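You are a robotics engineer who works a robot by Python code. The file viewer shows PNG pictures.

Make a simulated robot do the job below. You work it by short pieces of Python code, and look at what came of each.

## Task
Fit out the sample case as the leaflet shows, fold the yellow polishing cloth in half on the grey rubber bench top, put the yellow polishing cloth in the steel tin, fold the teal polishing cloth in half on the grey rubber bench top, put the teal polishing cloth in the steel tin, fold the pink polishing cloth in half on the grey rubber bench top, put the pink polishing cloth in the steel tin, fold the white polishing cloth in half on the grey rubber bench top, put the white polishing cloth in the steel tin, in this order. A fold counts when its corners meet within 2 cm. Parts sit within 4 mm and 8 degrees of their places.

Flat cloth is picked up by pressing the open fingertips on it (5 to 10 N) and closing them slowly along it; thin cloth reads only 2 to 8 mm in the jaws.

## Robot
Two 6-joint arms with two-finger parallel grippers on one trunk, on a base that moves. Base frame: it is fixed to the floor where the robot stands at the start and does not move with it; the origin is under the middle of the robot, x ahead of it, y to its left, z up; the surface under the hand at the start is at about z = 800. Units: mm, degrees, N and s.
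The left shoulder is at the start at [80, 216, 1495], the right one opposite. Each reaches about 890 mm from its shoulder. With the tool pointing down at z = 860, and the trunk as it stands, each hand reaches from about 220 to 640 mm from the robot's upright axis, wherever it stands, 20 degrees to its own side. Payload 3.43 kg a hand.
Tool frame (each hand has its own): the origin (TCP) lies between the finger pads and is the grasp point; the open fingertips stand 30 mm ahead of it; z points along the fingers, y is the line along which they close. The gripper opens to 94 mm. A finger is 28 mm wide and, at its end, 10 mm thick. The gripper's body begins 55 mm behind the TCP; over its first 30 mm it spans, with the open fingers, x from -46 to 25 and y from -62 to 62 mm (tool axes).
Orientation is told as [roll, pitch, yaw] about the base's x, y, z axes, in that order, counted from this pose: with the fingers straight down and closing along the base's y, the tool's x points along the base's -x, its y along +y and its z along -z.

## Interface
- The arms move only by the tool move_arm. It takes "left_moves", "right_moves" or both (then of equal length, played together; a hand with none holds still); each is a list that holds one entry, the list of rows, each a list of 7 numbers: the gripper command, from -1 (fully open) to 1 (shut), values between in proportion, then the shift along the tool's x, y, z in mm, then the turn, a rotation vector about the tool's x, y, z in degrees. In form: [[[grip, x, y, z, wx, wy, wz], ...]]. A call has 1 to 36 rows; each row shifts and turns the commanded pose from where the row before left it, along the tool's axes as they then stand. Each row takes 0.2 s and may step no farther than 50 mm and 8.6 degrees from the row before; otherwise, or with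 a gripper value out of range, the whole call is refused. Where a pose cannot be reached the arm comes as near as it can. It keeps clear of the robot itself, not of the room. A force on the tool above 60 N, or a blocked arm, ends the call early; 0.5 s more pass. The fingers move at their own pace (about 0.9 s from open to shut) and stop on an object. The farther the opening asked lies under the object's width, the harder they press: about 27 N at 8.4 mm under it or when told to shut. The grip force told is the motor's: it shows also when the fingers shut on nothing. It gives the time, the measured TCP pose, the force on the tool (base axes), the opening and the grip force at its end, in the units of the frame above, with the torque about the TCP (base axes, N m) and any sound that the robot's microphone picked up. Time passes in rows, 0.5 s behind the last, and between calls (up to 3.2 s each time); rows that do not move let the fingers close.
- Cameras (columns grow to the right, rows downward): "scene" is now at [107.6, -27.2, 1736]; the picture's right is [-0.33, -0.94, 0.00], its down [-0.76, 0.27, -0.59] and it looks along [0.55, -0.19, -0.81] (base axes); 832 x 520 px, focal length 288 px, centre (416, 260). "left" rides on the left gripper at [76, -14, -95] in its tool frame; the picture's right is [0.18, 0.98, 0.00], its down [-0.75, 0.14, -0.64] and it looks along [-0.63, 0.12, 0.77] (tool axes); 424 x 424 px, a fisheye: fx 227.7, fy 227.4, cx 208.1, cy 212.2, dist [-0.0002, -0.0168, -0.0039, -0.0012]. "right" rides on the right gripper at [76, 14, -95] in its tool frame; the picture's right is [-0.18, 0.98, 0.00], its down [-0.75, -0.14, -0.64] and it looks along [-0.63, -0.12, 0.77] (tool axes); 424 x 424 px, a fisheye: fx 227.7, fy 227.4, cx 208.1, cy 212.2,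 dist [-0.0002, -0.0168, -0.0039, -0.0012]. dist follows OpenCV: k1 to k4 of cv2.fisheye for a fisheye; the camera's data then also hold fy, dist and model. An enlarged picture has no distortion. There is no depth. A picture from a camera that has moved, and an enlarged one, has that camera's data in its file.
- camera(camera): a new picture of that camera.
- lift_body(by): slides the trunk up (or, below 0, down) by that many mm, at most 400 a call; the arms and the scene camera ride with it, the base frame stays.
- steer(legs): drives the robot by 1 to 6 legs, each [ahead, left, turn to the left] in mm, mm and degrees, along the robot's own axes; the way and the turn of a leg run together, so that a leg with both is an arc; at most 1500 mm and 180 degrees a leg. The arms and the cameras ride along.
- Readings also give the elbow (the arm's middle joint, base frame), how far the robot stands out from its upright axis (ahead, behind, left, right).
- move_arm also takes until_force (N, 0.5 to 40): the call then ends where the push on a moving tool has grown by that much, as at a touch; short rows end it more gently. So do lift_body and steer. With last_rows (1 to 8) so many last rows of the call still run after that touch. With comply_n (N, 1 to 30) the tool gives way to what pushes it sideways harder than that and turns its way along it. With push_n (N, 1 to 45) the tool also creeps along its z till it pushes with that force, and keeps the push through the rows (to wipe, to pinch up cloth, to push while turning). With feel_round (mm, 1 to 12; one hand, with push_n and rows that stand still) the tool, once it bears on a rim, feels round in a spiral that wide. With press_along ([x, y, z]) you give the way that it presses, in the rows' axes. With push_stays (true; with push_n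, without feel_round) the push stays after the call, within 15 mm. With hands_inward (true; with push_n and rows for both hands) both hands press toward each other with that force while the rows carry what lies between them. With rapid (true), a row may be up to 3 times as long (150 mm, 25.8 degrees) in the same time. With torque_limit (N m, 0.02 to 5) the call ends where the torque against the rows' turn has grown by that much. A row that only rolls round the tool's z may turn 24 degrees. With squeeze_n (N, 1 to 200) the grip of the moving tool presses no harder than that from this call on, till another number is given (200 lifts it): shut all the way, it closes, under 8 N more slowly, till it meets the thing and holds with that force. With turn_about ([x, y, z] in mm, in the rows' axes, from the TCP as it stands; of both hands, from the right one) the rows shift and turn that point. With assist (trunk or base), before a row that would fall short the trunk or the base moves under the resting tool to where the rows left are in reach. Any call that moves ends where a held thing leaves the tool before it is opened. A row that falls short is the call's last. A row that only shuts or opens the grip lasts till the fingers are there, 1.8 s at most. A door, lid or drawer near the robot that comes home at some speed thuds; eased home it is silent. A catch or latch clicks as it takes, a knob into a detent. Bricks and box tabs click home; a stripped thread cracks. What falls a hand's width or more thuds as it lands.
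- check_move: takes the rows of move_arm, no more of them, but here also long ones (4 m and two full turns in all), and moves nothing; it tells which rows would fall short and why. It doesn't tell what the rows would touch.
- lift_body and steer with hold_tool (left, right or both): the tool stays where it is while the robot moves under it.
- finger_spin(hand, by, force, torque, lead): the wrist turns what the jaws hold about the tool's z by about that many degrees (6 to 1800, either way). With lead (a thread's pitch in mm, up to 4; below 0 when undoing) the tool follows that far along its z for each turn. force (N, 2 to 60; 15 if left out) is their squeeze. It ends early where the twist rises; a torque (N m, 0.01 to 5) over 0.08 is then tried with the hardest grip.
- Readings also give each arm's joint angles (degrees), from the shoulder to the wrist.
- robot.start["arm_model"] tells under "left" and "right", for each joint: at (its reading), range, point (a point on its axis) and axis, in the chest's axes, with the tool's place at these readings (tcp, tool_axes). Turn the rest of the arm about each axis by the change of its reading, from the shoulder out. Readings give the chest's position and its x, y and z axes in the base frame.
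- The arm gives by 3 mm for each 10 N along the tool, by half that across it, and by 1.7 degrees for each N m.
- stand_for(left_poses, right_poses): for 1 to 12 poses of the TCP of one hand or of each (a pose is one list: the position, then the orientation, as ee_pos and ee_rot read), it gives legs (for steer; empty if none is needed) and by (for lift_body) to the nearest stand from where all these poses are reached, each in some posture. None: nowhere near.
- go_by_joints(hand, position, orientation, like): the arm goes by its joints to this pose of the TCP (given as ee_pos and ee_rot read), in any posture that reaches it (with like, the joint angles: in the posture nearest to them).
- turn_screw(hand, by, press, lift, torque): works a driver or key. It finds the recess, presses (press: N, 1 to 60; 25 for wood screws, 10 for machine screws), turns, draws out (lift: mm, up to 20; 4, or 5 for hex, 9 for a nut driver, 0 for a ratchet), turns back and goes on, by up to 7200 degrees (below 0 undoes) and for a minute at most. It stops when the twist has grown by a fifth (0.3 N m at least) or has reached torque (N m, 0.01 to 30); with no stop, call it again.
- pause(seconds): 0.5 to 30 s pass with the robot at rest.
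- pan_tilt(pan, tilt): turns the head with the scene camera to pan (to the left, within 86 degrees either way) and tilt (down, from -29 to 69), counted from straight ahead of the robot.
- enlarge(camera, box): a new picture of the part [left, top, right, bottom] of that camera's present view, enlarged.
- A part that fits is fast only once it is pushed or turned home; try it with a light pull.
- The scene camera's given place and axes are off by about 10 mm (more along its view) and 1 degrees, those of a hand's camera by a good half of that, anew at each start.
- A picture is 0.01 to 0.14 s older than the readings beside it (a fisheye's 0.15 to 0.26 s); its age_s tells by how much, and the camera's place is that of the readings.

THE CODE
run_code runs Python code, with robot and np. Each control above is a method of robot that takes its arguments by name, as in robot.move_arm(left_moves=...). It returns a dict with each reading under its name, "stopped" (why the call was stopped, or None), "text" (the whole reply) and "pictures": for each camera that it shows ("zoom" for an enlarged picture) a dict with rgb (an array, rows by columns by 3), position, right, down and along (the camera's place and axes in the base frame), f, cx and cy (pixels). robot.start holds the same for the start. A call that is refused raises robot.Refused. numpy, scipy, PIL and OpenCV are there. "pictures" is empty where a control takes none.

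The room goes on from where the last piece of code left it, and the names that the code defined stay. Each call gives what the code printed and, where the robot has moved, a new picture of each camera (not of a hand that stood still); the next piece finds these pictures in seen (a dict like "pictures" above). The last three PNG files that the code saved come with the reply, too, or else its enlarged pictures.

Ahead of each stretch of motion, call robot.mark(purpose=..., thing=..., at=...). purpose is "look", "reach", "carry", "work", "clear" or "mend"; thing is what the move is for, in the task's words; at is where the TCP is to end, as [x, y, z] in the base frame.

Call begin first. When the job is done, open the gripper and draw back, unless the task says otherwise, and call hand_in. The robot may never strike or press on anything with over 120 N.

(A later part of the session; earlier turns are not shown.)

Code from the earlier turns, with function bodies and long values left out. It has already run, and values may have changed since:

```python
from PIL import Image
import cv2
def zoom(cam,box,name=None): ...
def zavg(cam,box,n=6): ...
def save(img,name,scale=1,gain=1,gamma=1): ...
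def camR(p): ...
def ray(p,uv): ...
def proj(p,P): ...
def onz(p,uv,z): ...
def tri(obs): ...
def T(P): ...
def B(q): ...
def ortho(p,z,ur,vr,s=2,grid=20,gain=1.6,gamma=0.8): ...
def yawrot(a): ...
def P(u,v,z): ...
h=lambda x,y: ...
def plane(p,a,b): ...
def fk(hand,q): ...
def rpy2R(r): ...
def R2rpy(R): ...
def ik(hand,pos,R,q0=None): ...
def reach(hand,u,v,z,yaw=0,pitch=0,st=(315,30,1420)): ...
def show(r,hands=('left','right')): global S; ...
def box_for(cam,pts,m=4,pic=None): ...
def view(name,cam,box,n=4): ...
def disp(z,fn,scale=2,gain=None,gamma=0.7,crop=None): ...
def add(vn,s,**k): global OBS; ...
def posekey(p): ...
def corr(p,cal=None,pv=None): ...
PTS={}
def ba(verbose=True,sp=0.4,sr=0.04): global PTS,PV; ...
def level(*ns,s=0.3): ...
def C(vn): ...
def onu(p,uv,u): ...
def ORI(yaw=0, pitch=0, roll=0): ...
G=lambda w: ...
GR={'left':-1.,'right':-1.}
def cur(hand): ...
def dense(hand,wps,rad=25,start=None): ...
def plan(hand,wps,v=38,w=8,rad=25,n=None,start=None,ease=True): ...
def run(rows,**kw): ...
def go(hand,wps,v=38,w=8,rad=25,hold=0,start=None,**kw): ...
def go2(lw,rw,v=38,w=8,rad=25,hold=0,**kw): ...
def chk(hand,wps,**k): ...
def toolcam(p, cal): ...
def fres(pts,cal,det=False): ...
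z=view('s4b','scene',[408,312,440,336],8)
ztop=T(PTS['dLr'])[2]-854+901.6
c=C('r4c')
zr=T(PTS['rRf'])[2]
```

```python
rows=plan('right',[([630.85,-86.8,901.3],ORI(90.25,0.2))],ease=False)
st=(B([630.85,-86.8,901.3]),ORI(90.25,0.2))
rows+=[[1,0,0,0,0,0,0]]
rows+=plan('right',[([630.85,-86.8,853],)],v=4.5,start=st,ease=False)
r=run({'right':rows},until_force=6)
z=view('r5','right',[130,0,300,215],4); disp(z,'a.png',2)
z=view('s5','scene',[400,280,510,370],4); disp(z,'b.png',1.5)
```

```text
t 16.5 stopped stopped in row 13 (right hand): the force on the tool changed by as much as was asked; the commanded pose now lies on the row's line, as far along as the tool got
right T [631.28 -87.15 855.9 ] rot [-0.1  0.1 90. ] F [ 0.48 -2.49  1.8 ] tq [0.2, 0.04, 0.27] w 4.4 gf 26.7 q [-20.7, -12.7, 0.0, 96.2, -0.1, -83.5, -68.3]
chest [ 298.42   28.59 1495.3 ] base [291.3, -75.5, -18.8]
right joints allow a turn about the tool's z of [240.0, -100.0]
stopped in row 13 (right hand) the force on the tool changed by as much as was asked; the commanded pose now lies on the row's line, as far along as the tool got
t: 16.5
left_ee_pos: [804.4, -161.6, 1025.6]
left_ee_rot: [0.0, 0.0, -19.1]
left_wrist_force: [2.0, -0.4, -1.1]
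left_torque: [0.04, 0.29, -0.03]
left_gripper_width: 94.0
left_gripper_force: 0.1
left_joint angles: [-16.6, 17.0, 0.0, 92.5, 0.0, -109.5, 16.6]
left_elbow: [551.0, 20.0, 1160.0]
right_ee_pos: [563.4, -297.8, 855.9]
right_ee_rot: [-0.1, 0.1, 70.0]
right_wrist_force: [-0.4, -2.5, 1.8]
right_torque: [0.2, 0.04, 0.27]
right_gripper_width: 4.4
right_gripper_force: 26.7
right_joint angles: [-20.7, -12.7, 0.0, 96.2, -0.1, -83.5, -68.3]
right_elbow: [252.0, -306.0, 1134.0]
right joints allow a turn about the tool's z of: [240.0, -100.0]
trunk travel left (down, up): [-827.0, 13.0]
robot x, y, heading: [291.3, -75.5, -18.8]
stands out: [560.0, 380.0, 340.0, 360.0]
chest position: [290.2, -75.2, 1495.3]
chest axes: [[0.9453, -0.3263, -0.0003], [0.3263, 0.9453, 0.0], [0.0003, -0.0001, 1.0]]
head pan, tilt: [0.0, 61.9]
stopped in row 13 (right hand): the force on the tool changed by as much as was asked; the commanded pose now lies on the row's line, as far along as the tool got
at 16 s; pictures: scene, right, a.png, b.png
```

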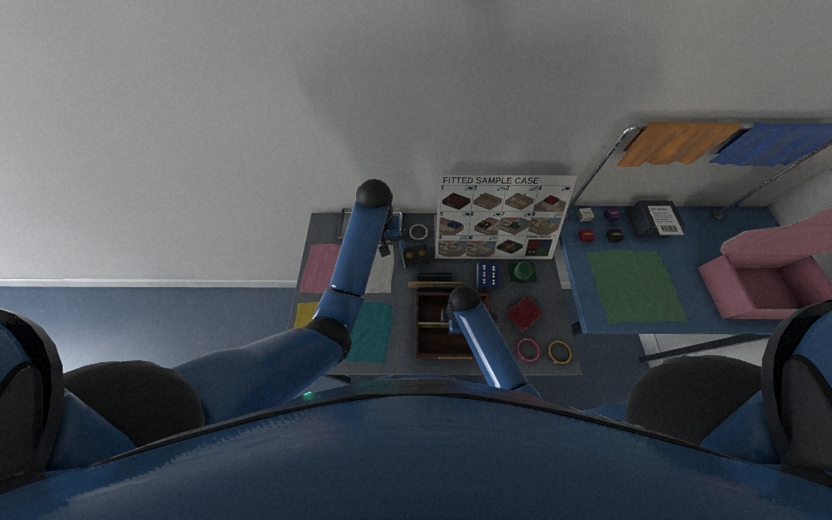

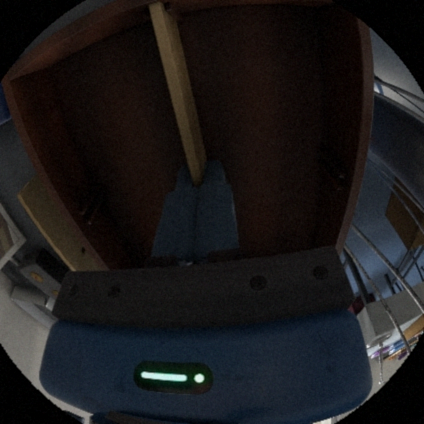

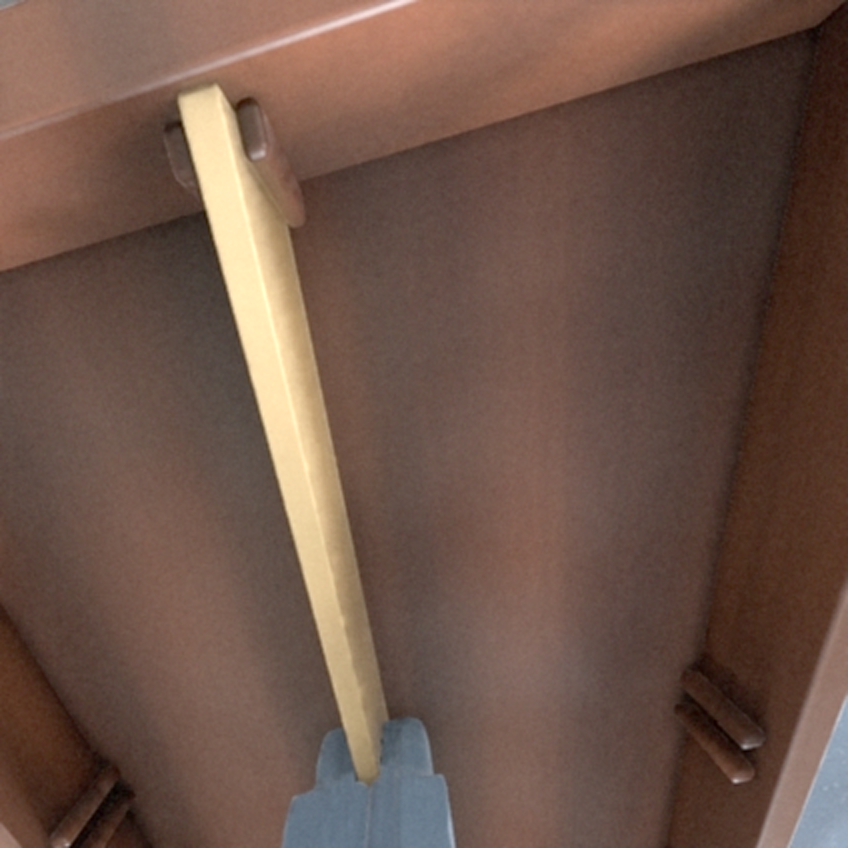

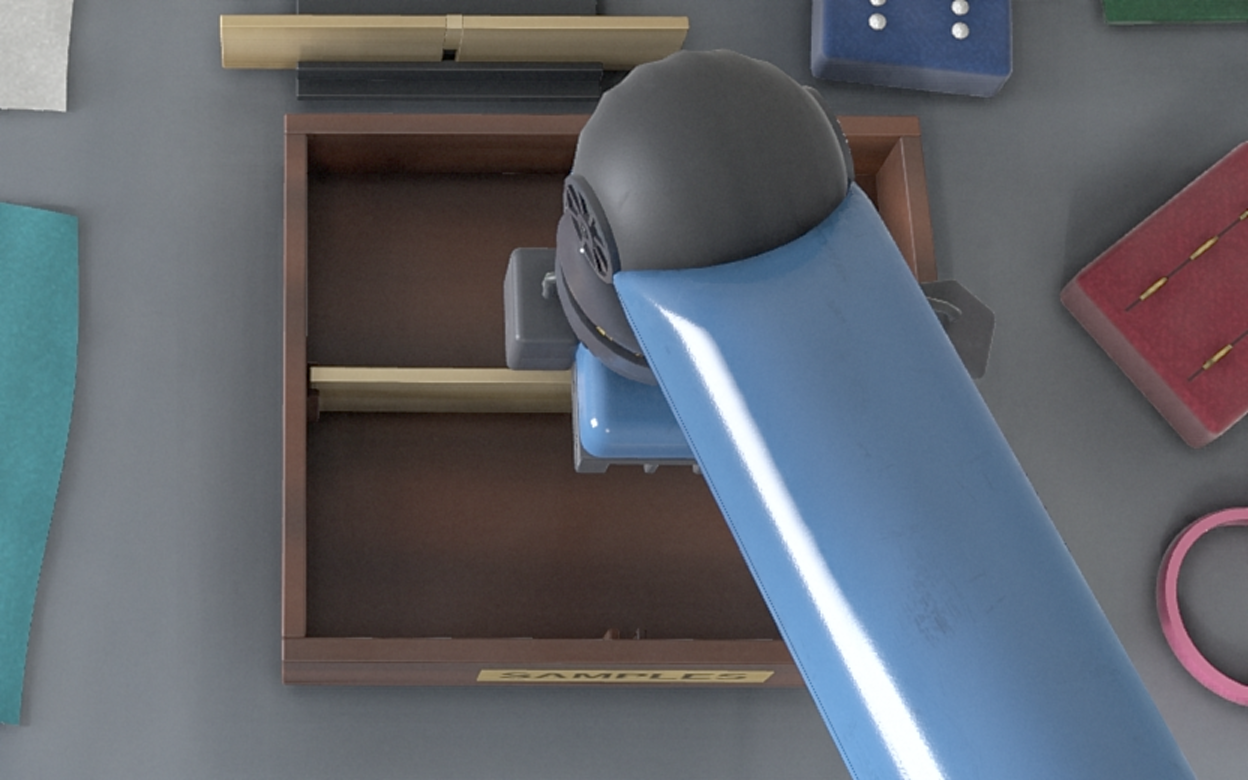

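```python
def run(rows,**kw):
    r=robot.move_arm(**{h+'_moves':[x] for h,x in rows.items()},**kw)
    for h,x in rows.items(): GR[h]=x[-1][0]
    show(r,tuple(rows))
    for l in r['text'].split('\n'):
        if ':' not in l or l.split(':')[0] not in r: 
            if l!=r['stopped']: print('>>',l)
    return r
dS=(T(PTS['dSl'])+T(PTS['dSr']))/2+[-2.4,0,0]; print(dS,T(PTS['dSl']),T(PTS['dSr']))
robot.mark(purpose='clear',thing='long divider',at=P(631,-87,890))
r=run({'right':[[G(22),0,0,0,0,0,0]]})
g=[dS[0],dS[1]+23]
robot.mark(purpose='reach',thing='short divider',at=P(g[0],g[1],856))
rows=plan('right',[([631.3,-87,903],),([g[0],g[1],903],ORI(90.2),G(24)),([g[0],g[1],856],None,G(22))],v=32,rad=18)
rows+=[[1,0,0,0,0,0,0]]
r=run({'right':rows})
z=view('r6','right',[130,0,300,215],4); disp(z,'a.png',2)
z=view('s6','scene',[400,260,510,370],4); disp(z,'b.png',2)
```

```text
[767.13 -32.09 849.39] [769.05  57.17 849.47] [ 770.   -121.36  849.31]
t 18.0 stopped None
right T [631.4  -87.21 855.9 ] rot [-0.1  0.1 90. ] F [ 0.78 -1.85  0.4 ] tq [0.2, 0.09, 0.19] w 22.4 gf 0.2 q [-20.7, -12.6, 0.0, 96.2, -0.1, -83.5, -68.4]
chest [ 298.29   28.65 1495.3 ] base [291.3, -75.5, -18.8]
left_mean force [2.0, -0.33, -1.15]
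right_mean force [0.32, -2.31, 0.87]
right joints allow a turn about the tool's z of [240.0, -100.0]
t 20.8 stopped None
right T [766.92  -8.09 855.  ] rot [ 0.1  0.2 90.5] F [-1.03 -0.69  1.4 ] tq [-0.01, -0.34, -0.01] w 4.0 gf 27.7 q [-23.9, 13.1, 0.0, 67.1, -0.1, -80.4, -65.7]
chest [ 298.23   28.52 1495.3 ] base [291.3, -75.5, -18.8]
right joints allow a turn about the tool's z of [230.0, -100.0]
at 21 s; pictures: scene, right, a.png, b.png
```

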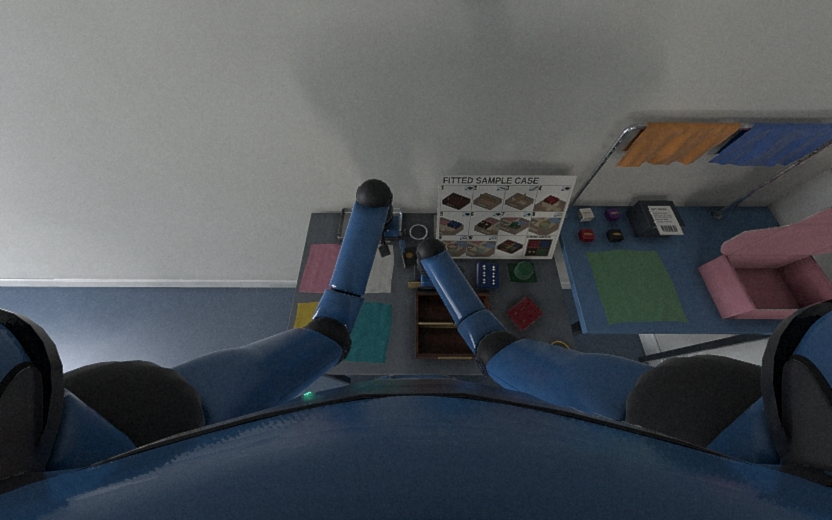

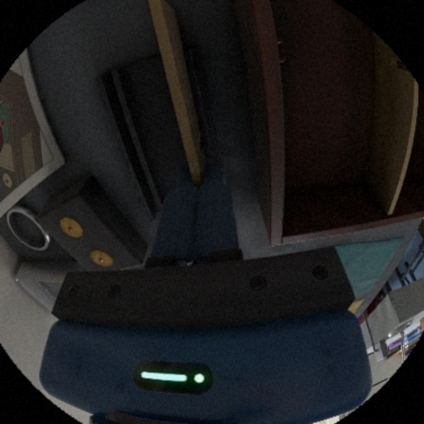

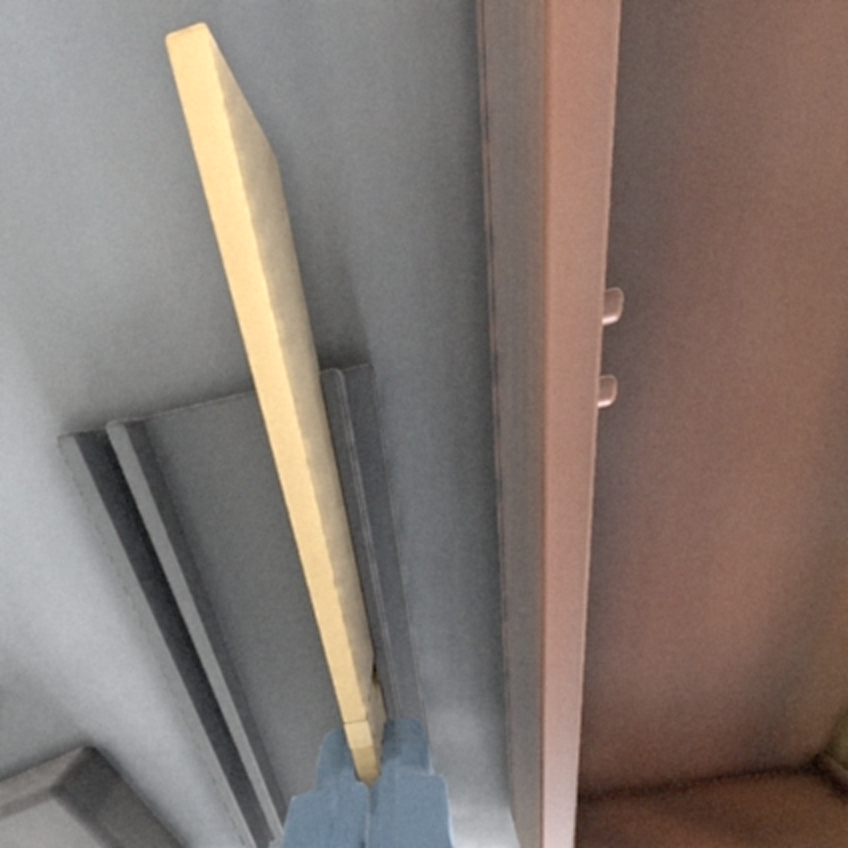

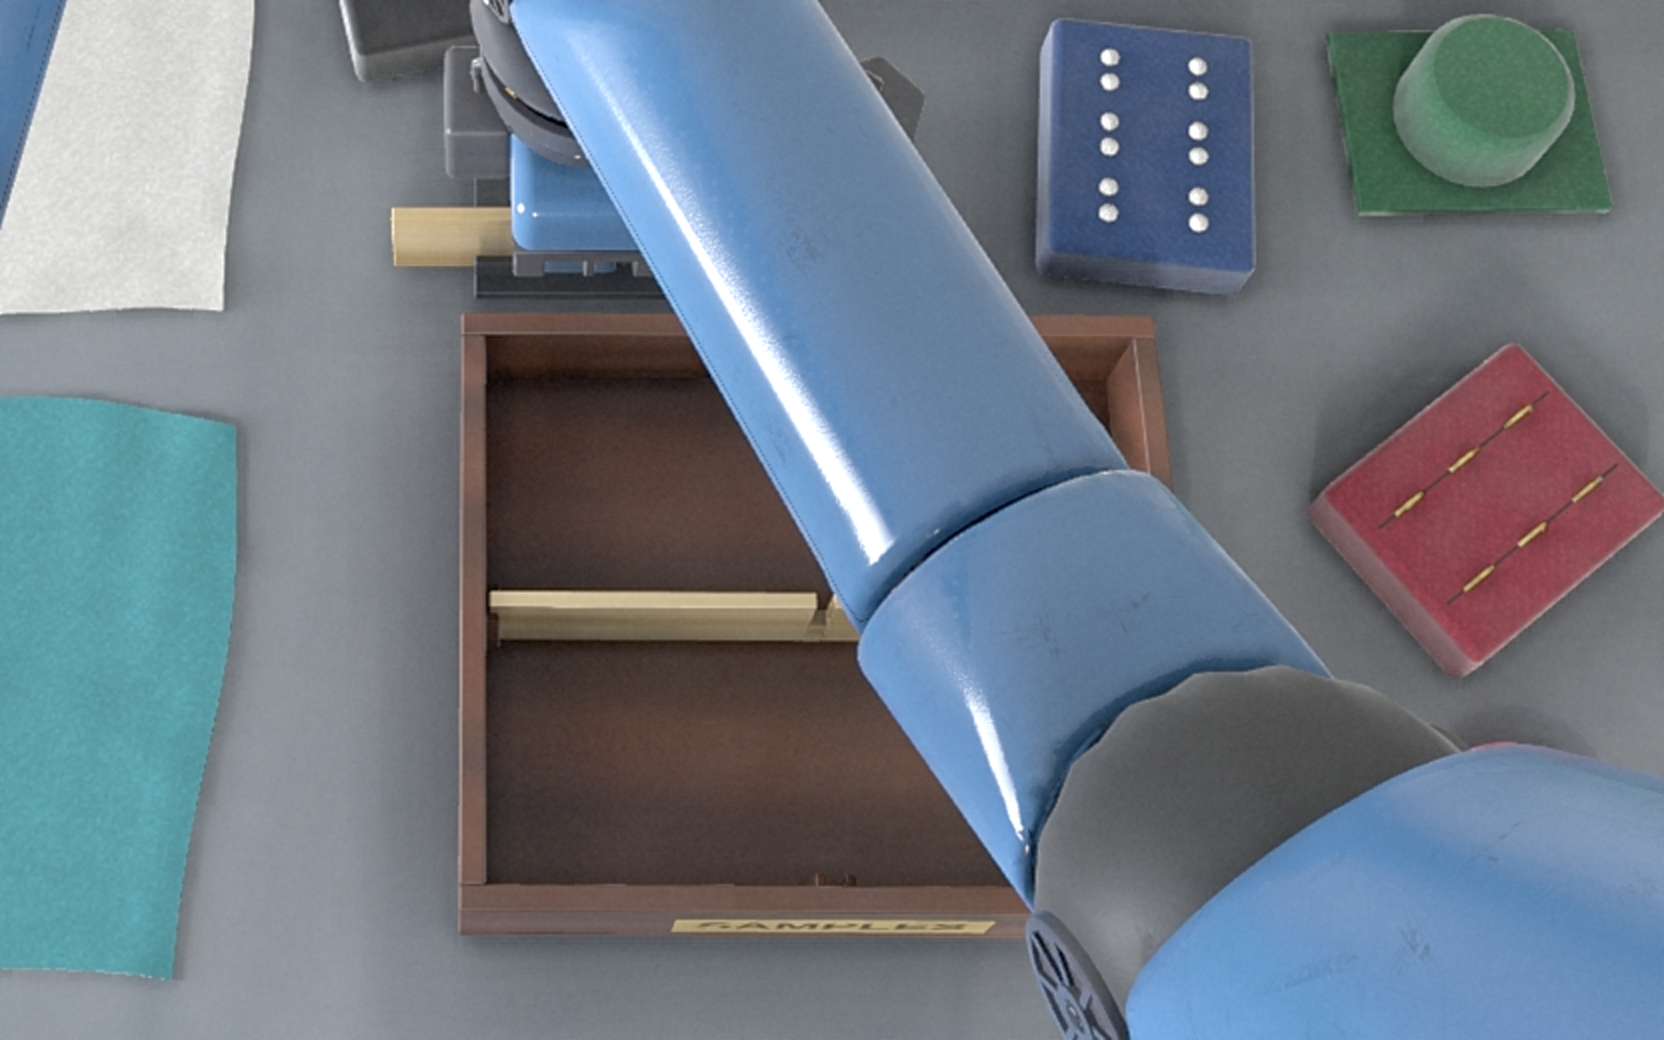

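```python
robot.mark(purpose='carry',thing='short divider',at=P(655,-86,857))
r=go('right',[([766.9,-8.1,925],),([655,-86.1,925],ORI(0.2,0.2)),([655,-86.1,904],)],v=35,rad=20)
z=view('r7','right',[60,0,370,260],6); disp(z,'a.png',3)
z=view('r7c','right',[150,0,225,50],6); disp(z,'b.png',2)
z=view('s7','scene',[400,280,510,370],6); disp(z,'c.png',2)
z=view('l7','left',[0,0,180,110],6)
```

```text
t 24.3 stopped None
right T [654.81 -86.03 905.  ] rot [0.1 0.2 0.1] F [ 0.14 -1.55  0.6 ] tq [0.12, 0.1, 0.21] w 3.9 gf 27.2 q [-19.0, -10.2, 0.0, 102.9, 0.1, -92.9, 19.9]
chest [ 298.51   28.62 1495.3 ] base [291.3, -75.5, -18.8]
right joints allow a turn about the tool's z of [150.0, -190.0]
at 24 s; pictures: scene, right, a.png, b.png, c.png
```

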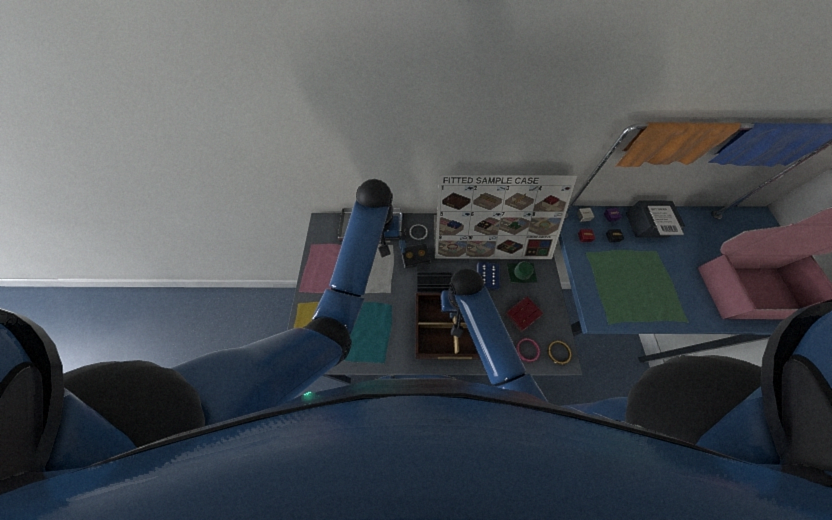

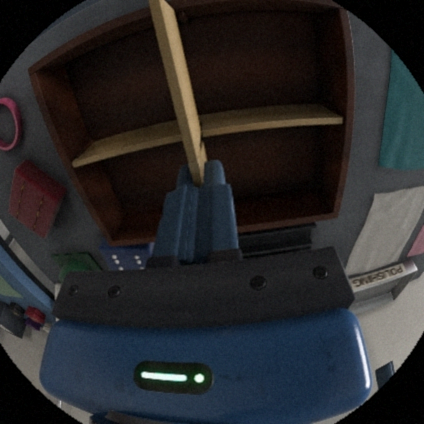

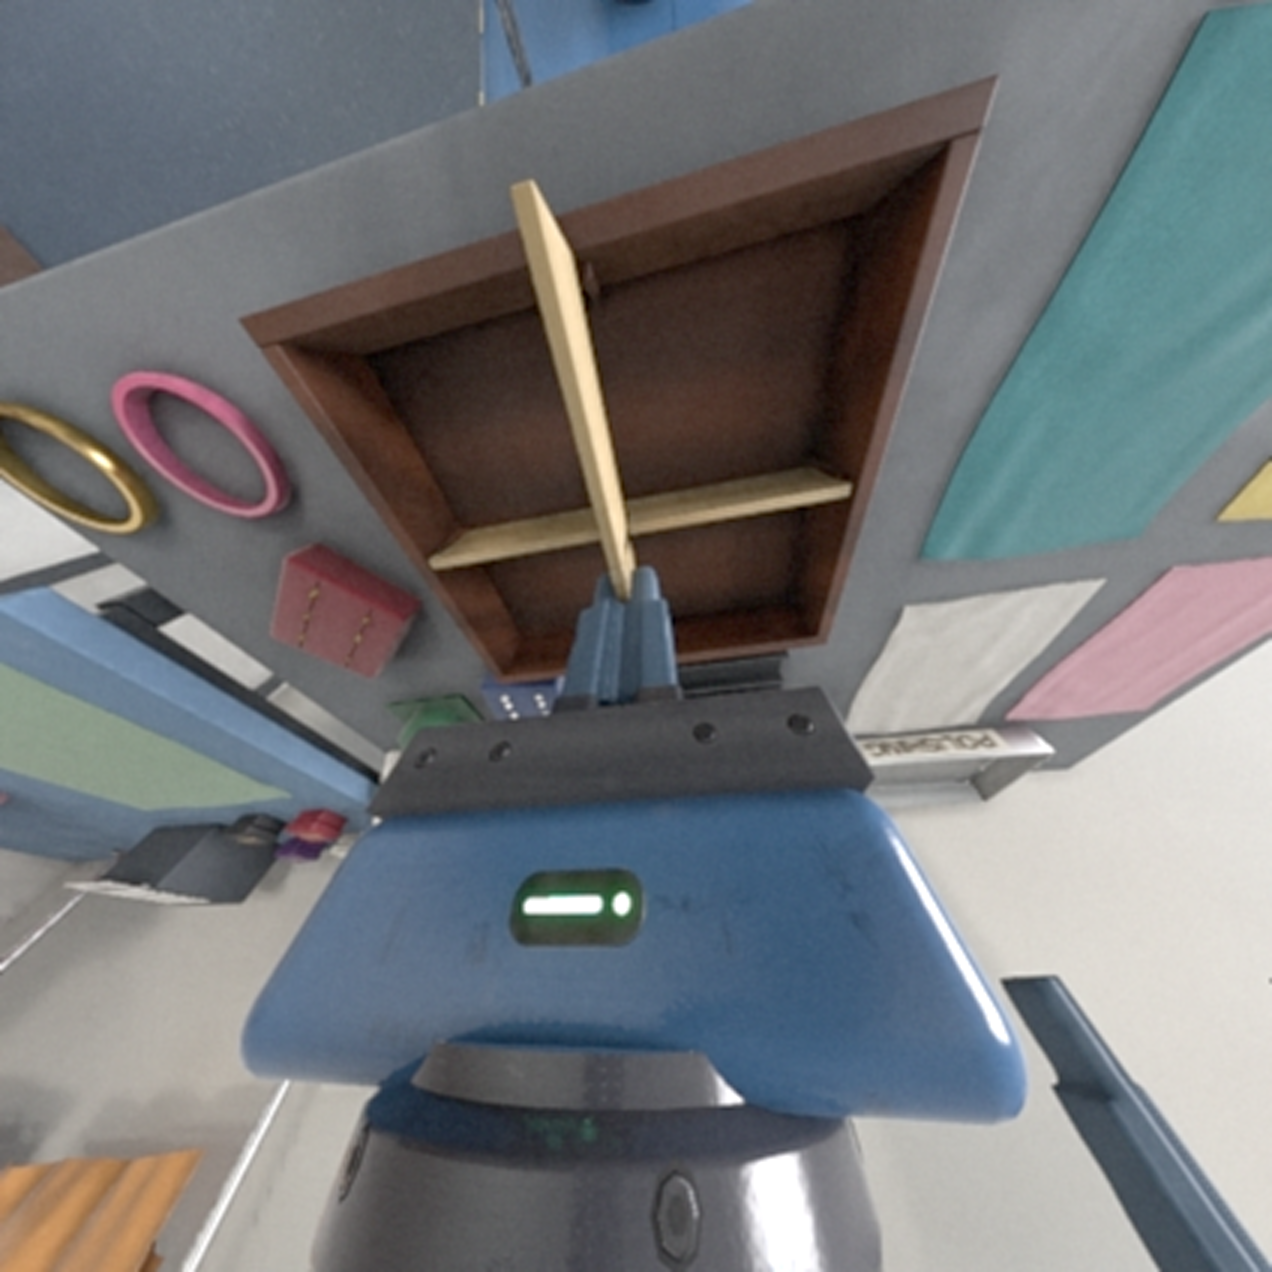

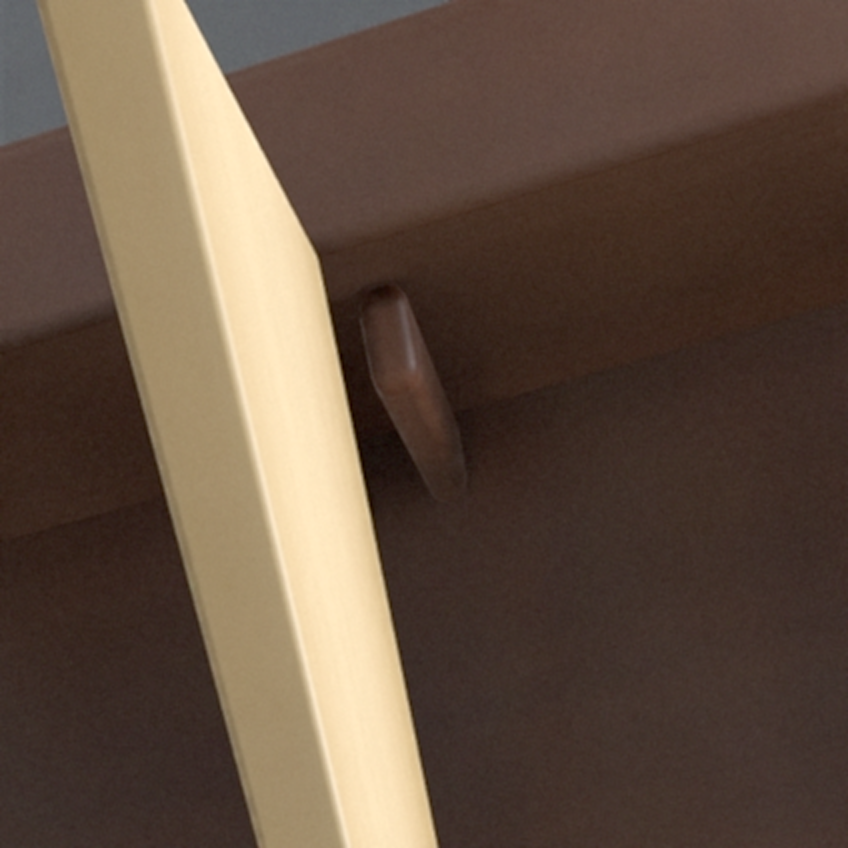

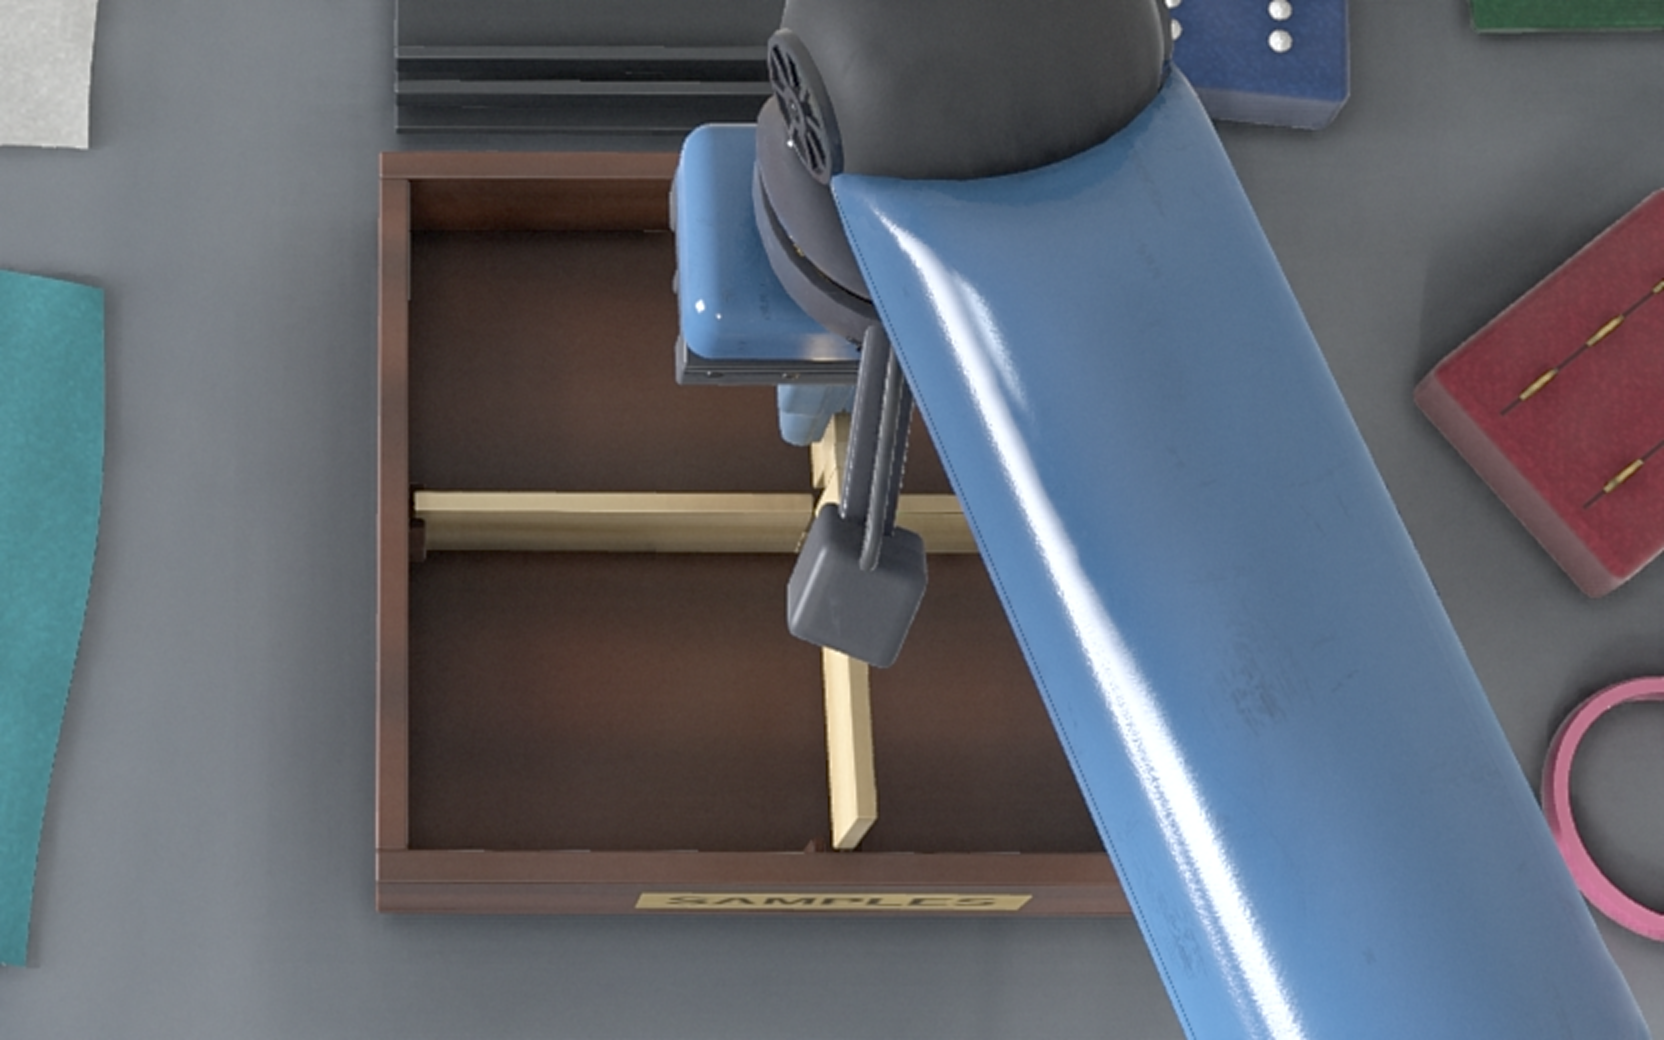

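```python
add('r7',3,cFR=(241,319),cFL=(998,75),iFL=(950,138),iFR=(277,343),cBL=(826,642),tBR=(920,559),wFR=(903,605),wFL=(1106,578))
ba(False)
for n in ('iBL','iBR','iFL','iFR','cFL','cFR','cBL','cBR'): print(n,T(PTS[n]))
ztop=905-5.6; c=C('r7c')
print('near bottom',T(onz(c,(321/2,260/2),ztop-41)),T(onz(c,(437/2,845/2),ztop-41)))
print('top edges',T(onz(c,(147/2,0),ztop)),T(onz(c,(345/2,845/2),ztop)),T(onz(c,(38/2,0),ztop)),T(onz(c,(258/2,845/2),ztop)))
print('rib',[T(onz(c,np.array(q)/2,844.7)) for q in [(360,298),(375,388),(404,286),(418,380)]])
print('wall edge',T(onz(c,(500/2,195/2),852.6)))
print('near top',T(onz(C('r7'),(511/3,185/3),ztop)),T(onz(C('r7'),(533/3,179/3),ztop)))
print('notch left side',T(onz(C('s7'),(813/2,503/2),850)),T(onz(C('s6'),(816/2,601/2),850)),T(onz(C('s6'),(834/2,601/2),850)))
print('long div u',T(onz(C('s7'),(700/2,493/2),850)),T(onz(C('s7'),(700/2,513/2),850)))
print('scene near end',T(onz(C('s7'),(834/2,848/2),ztop-41)),T(onz(C('s7'),(852/2,849/2),ztop-41)),'wall',T(onz(C('s7'),(780/2,851/2),852.6)))
print('back ribs',T(onz(C('s1'),(795/2,366/2),844.7)),T(onz(C('s1'),(814/2,366/2),844.7)),T(onz(C('r6'),(612/2,323/2),844.7)),T(onz(C('r6'),(608/2,376/2),844.7)))
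z=view('l7b','left',[0,0,110,80],6); disp(z,'a.png',3)
z=view('r7d','right',[160,95,235,190],6); disp(z,'b.png',2)
```

```text
scene [-2.95 -3.7  -3.36 -1.06  0.46  0.4 ] +- [2.51 2.86 1.66 0.17 0.16 0.11]
left [ 1.08 -4.45 -3.38  0.38  0.34 -0.08] +- [0.39 0.64 0.88 0.17 0.12 0.09]
right [ 3.97 -0.58 -2.68 -0.05 -0.4  -0.58] +- [0.29 0.54 0.84 0.1  0.09 0.09]
rms px 0.5065539829370551 [('r1b', 'rRf', array([-1.8, -0.1])), ('r1c', 'fFR', array([-1.4,  0.8]))]
iBL [720.43  24.46 852.78]
iBR [ 721.17 -196.03  852.34]
iFL [540.96  24.38 852.23]
iFR [ 541.43 -196.74  852.35]
cFL [533.29  31.97 852.28]
cFR [ 533.81 -203.82  852.31]
cBL [728.39  31.81 852.35]
cBR [ 729.07 -203.65  852.43]
near bottom [542.83 -83.48 858.4 ] [571.11 -83.6  858.4 ]
top edges [544.74 -84.23 899.4 ] [572.05 -84.17 899.4 ] [543.9  -88.77 899.4 ] [571.2  -88.81 899.4 ]
rib [array([541.64, -82.75, 844.7 ]), array([545.79, -82.92, 844.7 ]), array([541.68, -79.57, 844.7 ]), array([545.98, -79.78, 844.7 ])]
wall edge [541.   -71.87 852.6 ]
near top [542.05 -88.32 899.4 ] [542.2 -83.7 899.4]
notch left side [631.17 -83.86 850.  ] [631.04 -83.76 850.  ] [631.08 -89.63 850.  ]
long div u [633.64 -53.82 850.  ] [628.26 -53.62 850.  ]
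scene near end [541.22 -83.42 858.4 ] [541.   -87.95 858.4 ] wall [541.32 -70.45 852.6 ]
back ribs [719.24 -82.42 844.7 ] [719.28 -88.63 844.7 ] [717.56 -88.93 844.7 ] [717.64 -83.07 844.7 ]
at 24 s; pictures: a.png, b.png
```

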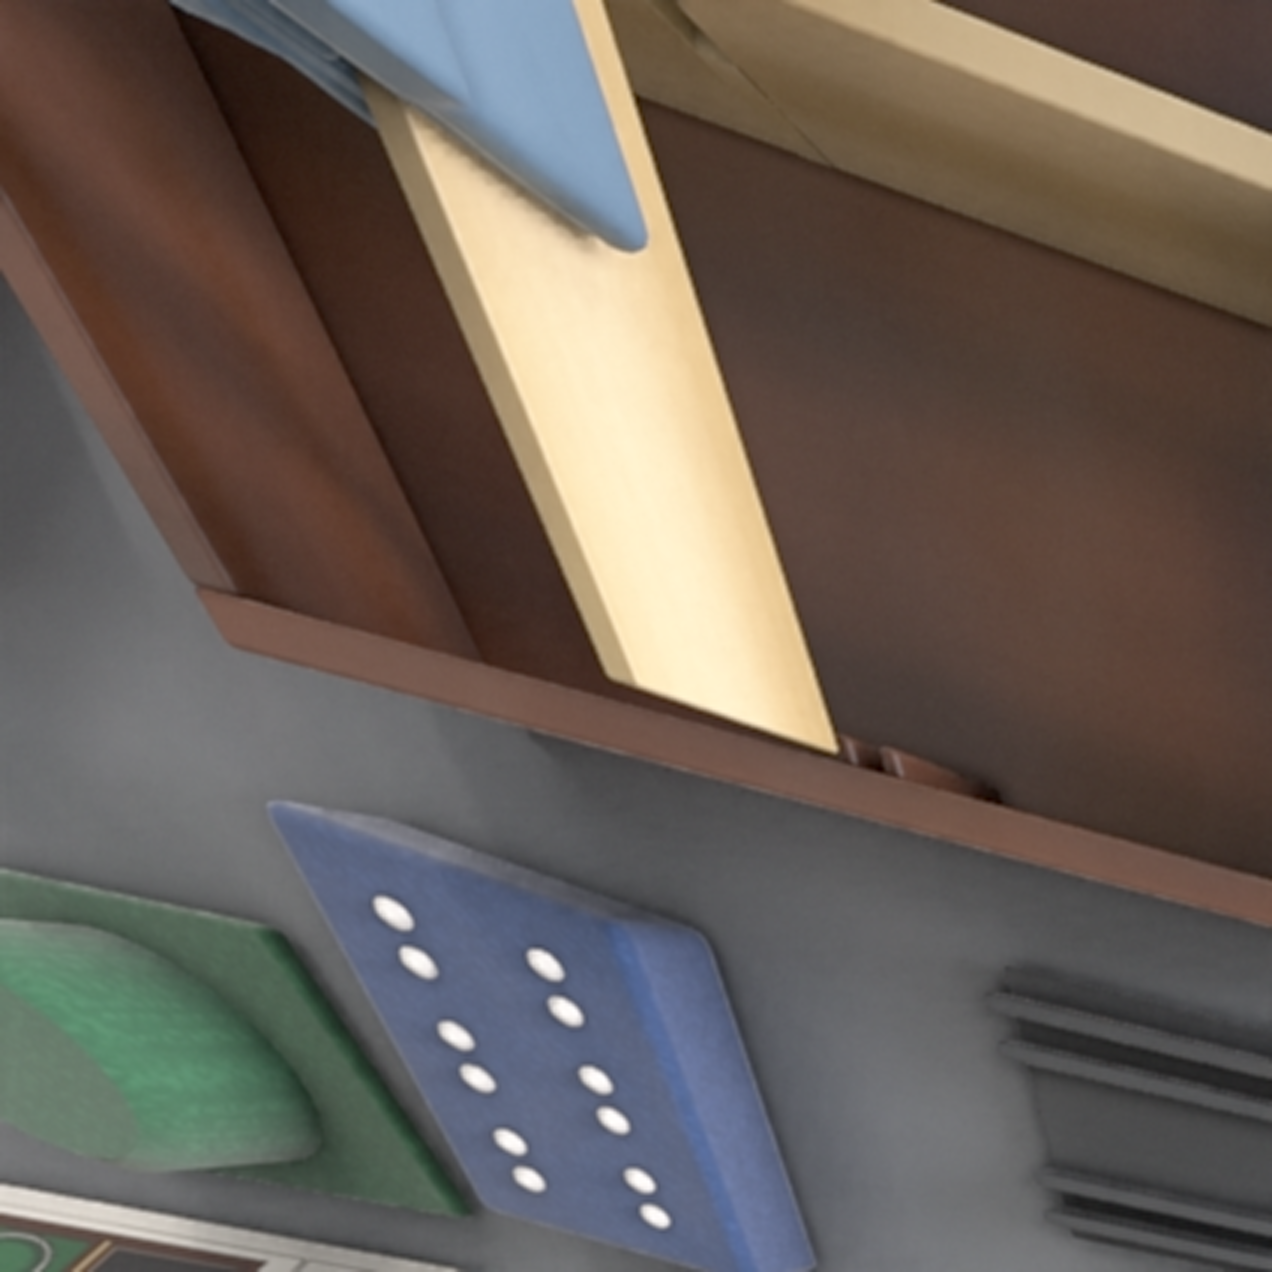

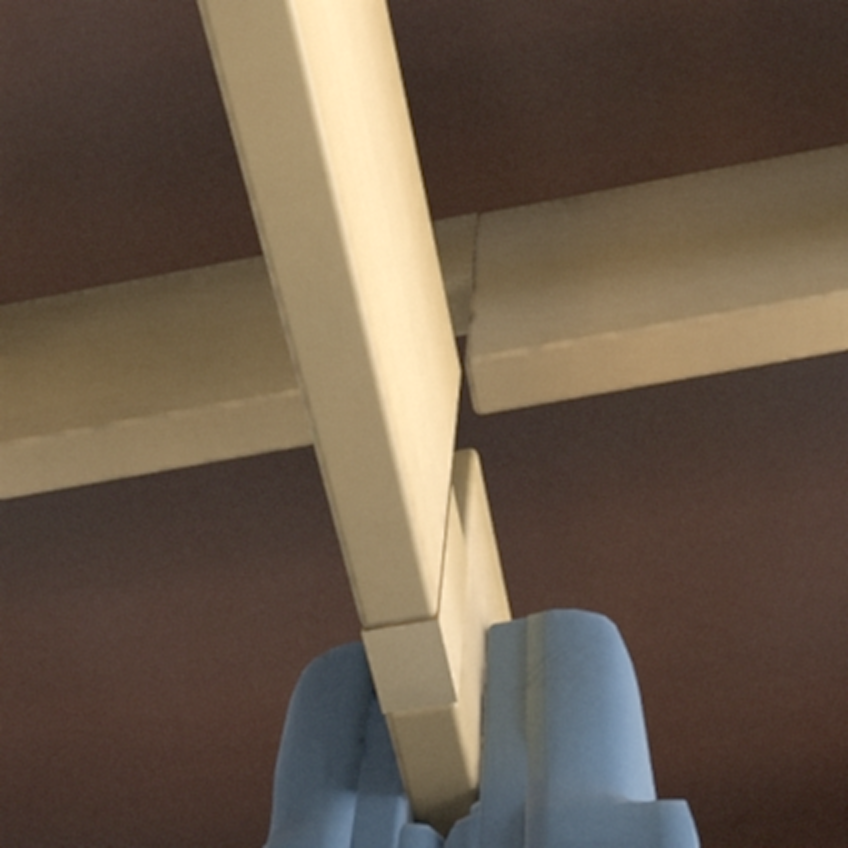

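```python
c=C('r7d')
print('short notch bottom',T(onz(c,(461/2,372/2),ztop-41)),T(onz(c,(474/2,448/2),ztop-41)))
print('short notch top',T(onz(c,(437/2,619/2),ztop)),T(onz(c,(456/2,702/2),ztop)),T(onz(c,(362/2,630/2),ztop)))
print('long notch',T(onz(c,(467/2,358/2),850)),T(onz(c,(475/2,414/2),850)))
c=C('l7b')
print('far end',T(onz(c,(838/3,753/3),ztop-41)),T(onz(c,(636/3,686/3),ztop)),T(onz(c,(608/3,677/3),ztop)))
print('back ribs',T(onz(c,(880/3,748/3),844.7)),T(onz(c,(849/3,738/3),844.7)),'wall',T(onz(c,(840/3,760/3),852.6)))
```

```text
short notch bottom [627.15 -83.52 858.4 ] [633.56 -83.71 858.4 ]
short notch top [628.24 -83.85 899.4 ] [634.34 -83.86 899.4 ] [628.16 -88.76 899.4 ]
long notch [628.96 -83.66 850.  ] [633.84 -83.93 850.  ]
far end [720.68 -81.67 858.4 ] [720.74 -83.21 899.4 ] [720.59 -87.38 899.4 ]
back ribs [717.42 -81.9  844.7 ] [717.21 -88.1  844.7 ] wall [721.53 -85.9  852.6 ]
at 24 s; pictures: none, as the robot has not moved
```

```python
p1=[654.9,-86.35,902]
rows=plan('right',[(p1,ORI(0.1,0.1,0.0))],ease=False)
st=(B(p1),ORI(0.1,0.1))
rows+=plan('right',[([654.9,-86.35,853],)],v=4.5,start=st,ease=False)
r=run({'right':rows},until_force=6)
z=view('r8','right',[100,0,330,230],4); disp(z,'a.png',2)
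z=view('s8','scene',[400,280,510,370],4); disp(z,'b.png',1.5)
```

```text
t 27.3 stopped stopped in row 12 (right hand): the force on the tool changed by as much as was asked; the commanded pose now lies on the row's line, as far along as the tool got
right T [655.82 -85.87 856.9 ] rot [0.1 0.2 0.2] F [-0.27 -2.76  2.  ] tq [0.09, -0.14, 0.09] w 3.9 gf 27.0 q [-19.0, -9.0, 0.0, 93.1, 0.1, -84.2, 19.8]
chest [ 298.61   28.66 1495.2 ] base [291.3, -75.5, -18.8]
right joints allow a turn about the tool's z of [150.0, -190.0]
stopped in row 12 (right hand) the force on the tool changed by as much as was asked; the commanded pose now lies on the row's line, as far along as the tool got
at 27 s; pictures: scene, right, a.png, b.png
```

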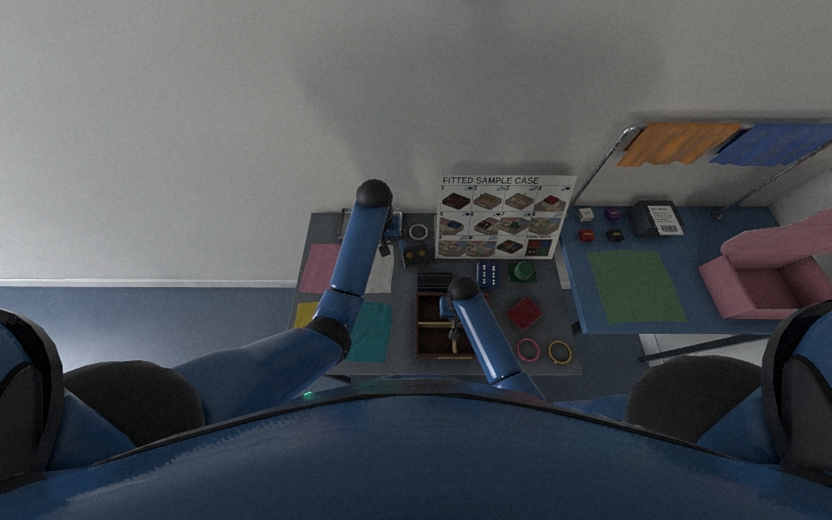

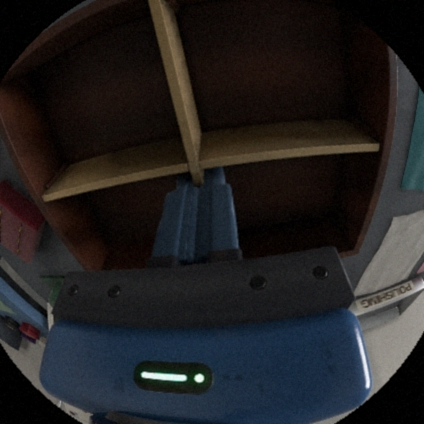

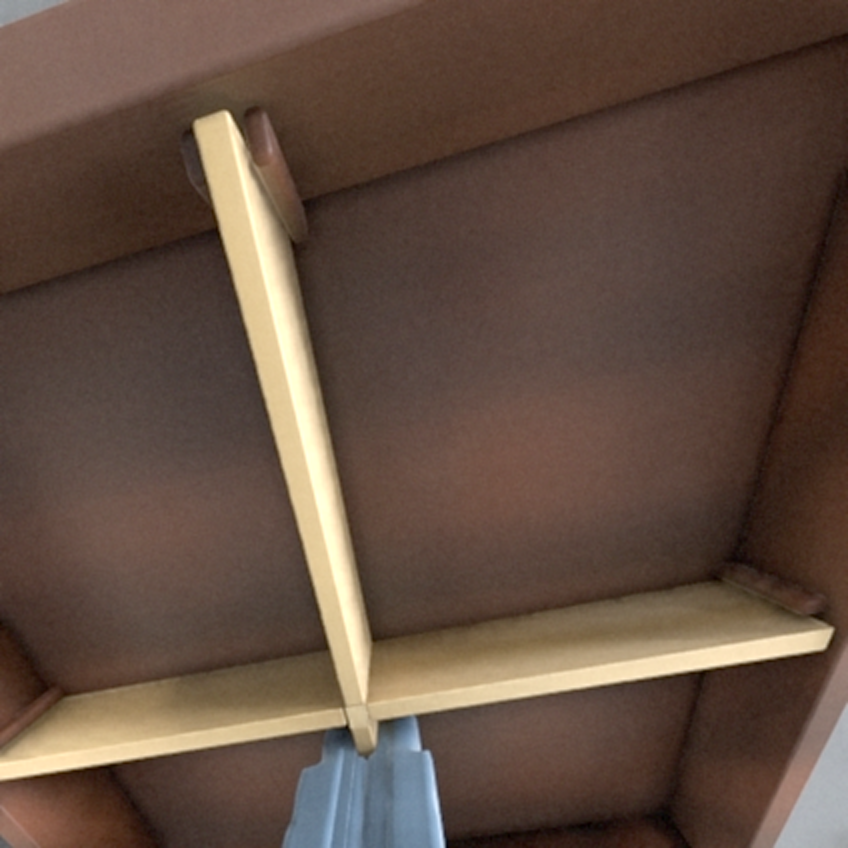

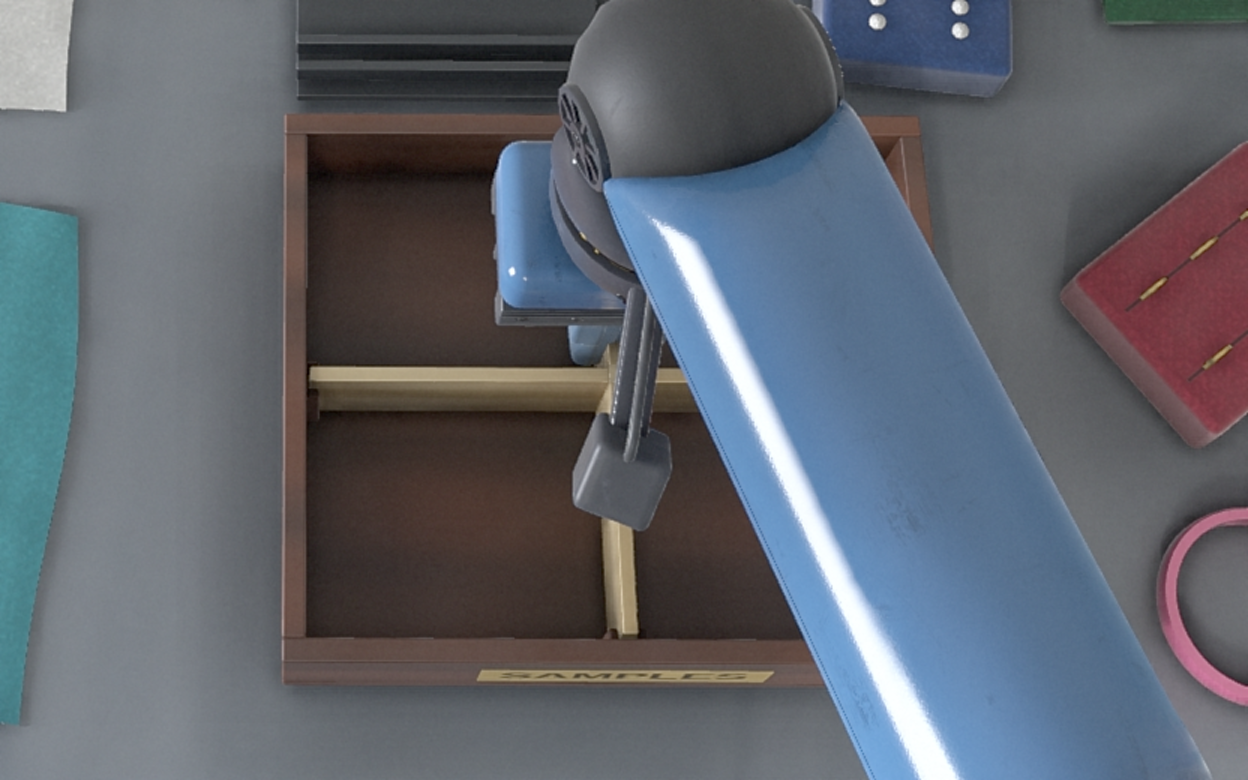

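```python
def ortho(p,z,ur,vr,s=2,grid=20,gain=None,gamma=0.7):
    us=ur[1]-(np.arange(int((ur[1]-ur[0])*s))+0.5)/s; vs=vr[1]-(np.arange(int((vr[1]-vr[0])*s))+0.5)/s
    vv,uu=np.meshgrid(vs,us); Pp=B(np.stack([uu,vv,np.full_like(uu,z)],-1))
    uv=proj(p,Pp).astype(np.float32)
    im=cv2.remap(np.asarray(p['rgb'],np.float32),uv[...,0]-0.5,uv[...,1]-0.5,cv2.INTER_CUBIC)
    if gain is None: gain=255/max(np.percentile(im,99.5),60)
    im=np.clip(255*np.clip(im*gain/255,0,1)**gamma,0,255).astype(np.uint8)
    if grid:
        ov=im.copy()
        for u in range(int(np.ceil(ur[0]/grid))*grid,int(ur[1])+1,grid):
            y=int(round((ur[1]-u)*s)); cv2.line(ov,(0,y),(im.shape[1],y),(0,255,255),1)
        for v in range(int(np.ceil(vr[0]/grid))*grid,int(vr[1])+1,grid):
            x=int(round((vr[1]-v)*s)); cv2.line(ov,(x,0),(x,im.shape[0]),(0,255,255),1)
        im=cv2.addWeighted(ov,0.25,im,0.75,0)
        for u in range(int(np.ceil(ur[0]/grid))*grid,int(ur[1])+1,grid):
            cv2.putText(im,str(u),(0,int((ur[1]-u)*s)),0,0.4,(255,255,0),1)
        for v in range(int(np.ceil(vr[0]/grid))*grid,int(vr[1])+1,grid):
            cv2.putText(im,str(v),(int((vr[1]-v)*s),12),0,0.4,(255,255,0),1)
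    return im
z=view('s8r','scene',[495,290,585,372],6)
z=view('s8b','scene',[465,250,550,300],6)
z=view('s8k','scene',[392,218,445,275],6)
def rect(c,yaw,L,W):
    a=np.radians(yaw); ex=np.array([np.cos(a),np.sin(a)]);ey=np.array([-np.sin(a),np.cos(a)])
    return np.array([np.array(c[:2])+sx*W/2*ex+sy*L/2*ey for sx,sy in [(-1,-1),(-1,1),(1,1),(1,-1)]])
def opoly(im,pts,ur,vr,s,col=(0,255,0)):
    q=np.array([[(vr[1]-p[1])*s-0.5,(ur[1]-p[0])*s-0.5] for p in pts])
    cv2.polylines(im,[(q*16).round().astype(np.int32)],True,col,1,cv2.LINE_AA,4); return im
def savei(ims,fn):
    Image.fromarray(np.hstack(ims)).save(fn)
savei([ortho(C(v),827,(600,750),(-385,-235),5,10) for v in ('s8r','r1c')],'a.png')
savei([ortho(C(v),827,(745,865),(-275,-160),5,10) for v in ('s8b','r1d','l1')],'b.png')
savei([ortho(C(v),827,(825,945),(-25,95),5,10) for v in ('s8k','l2f')],'c.png')
```

```text
at 27 s; pictures: a.png, b.png, c.png
```

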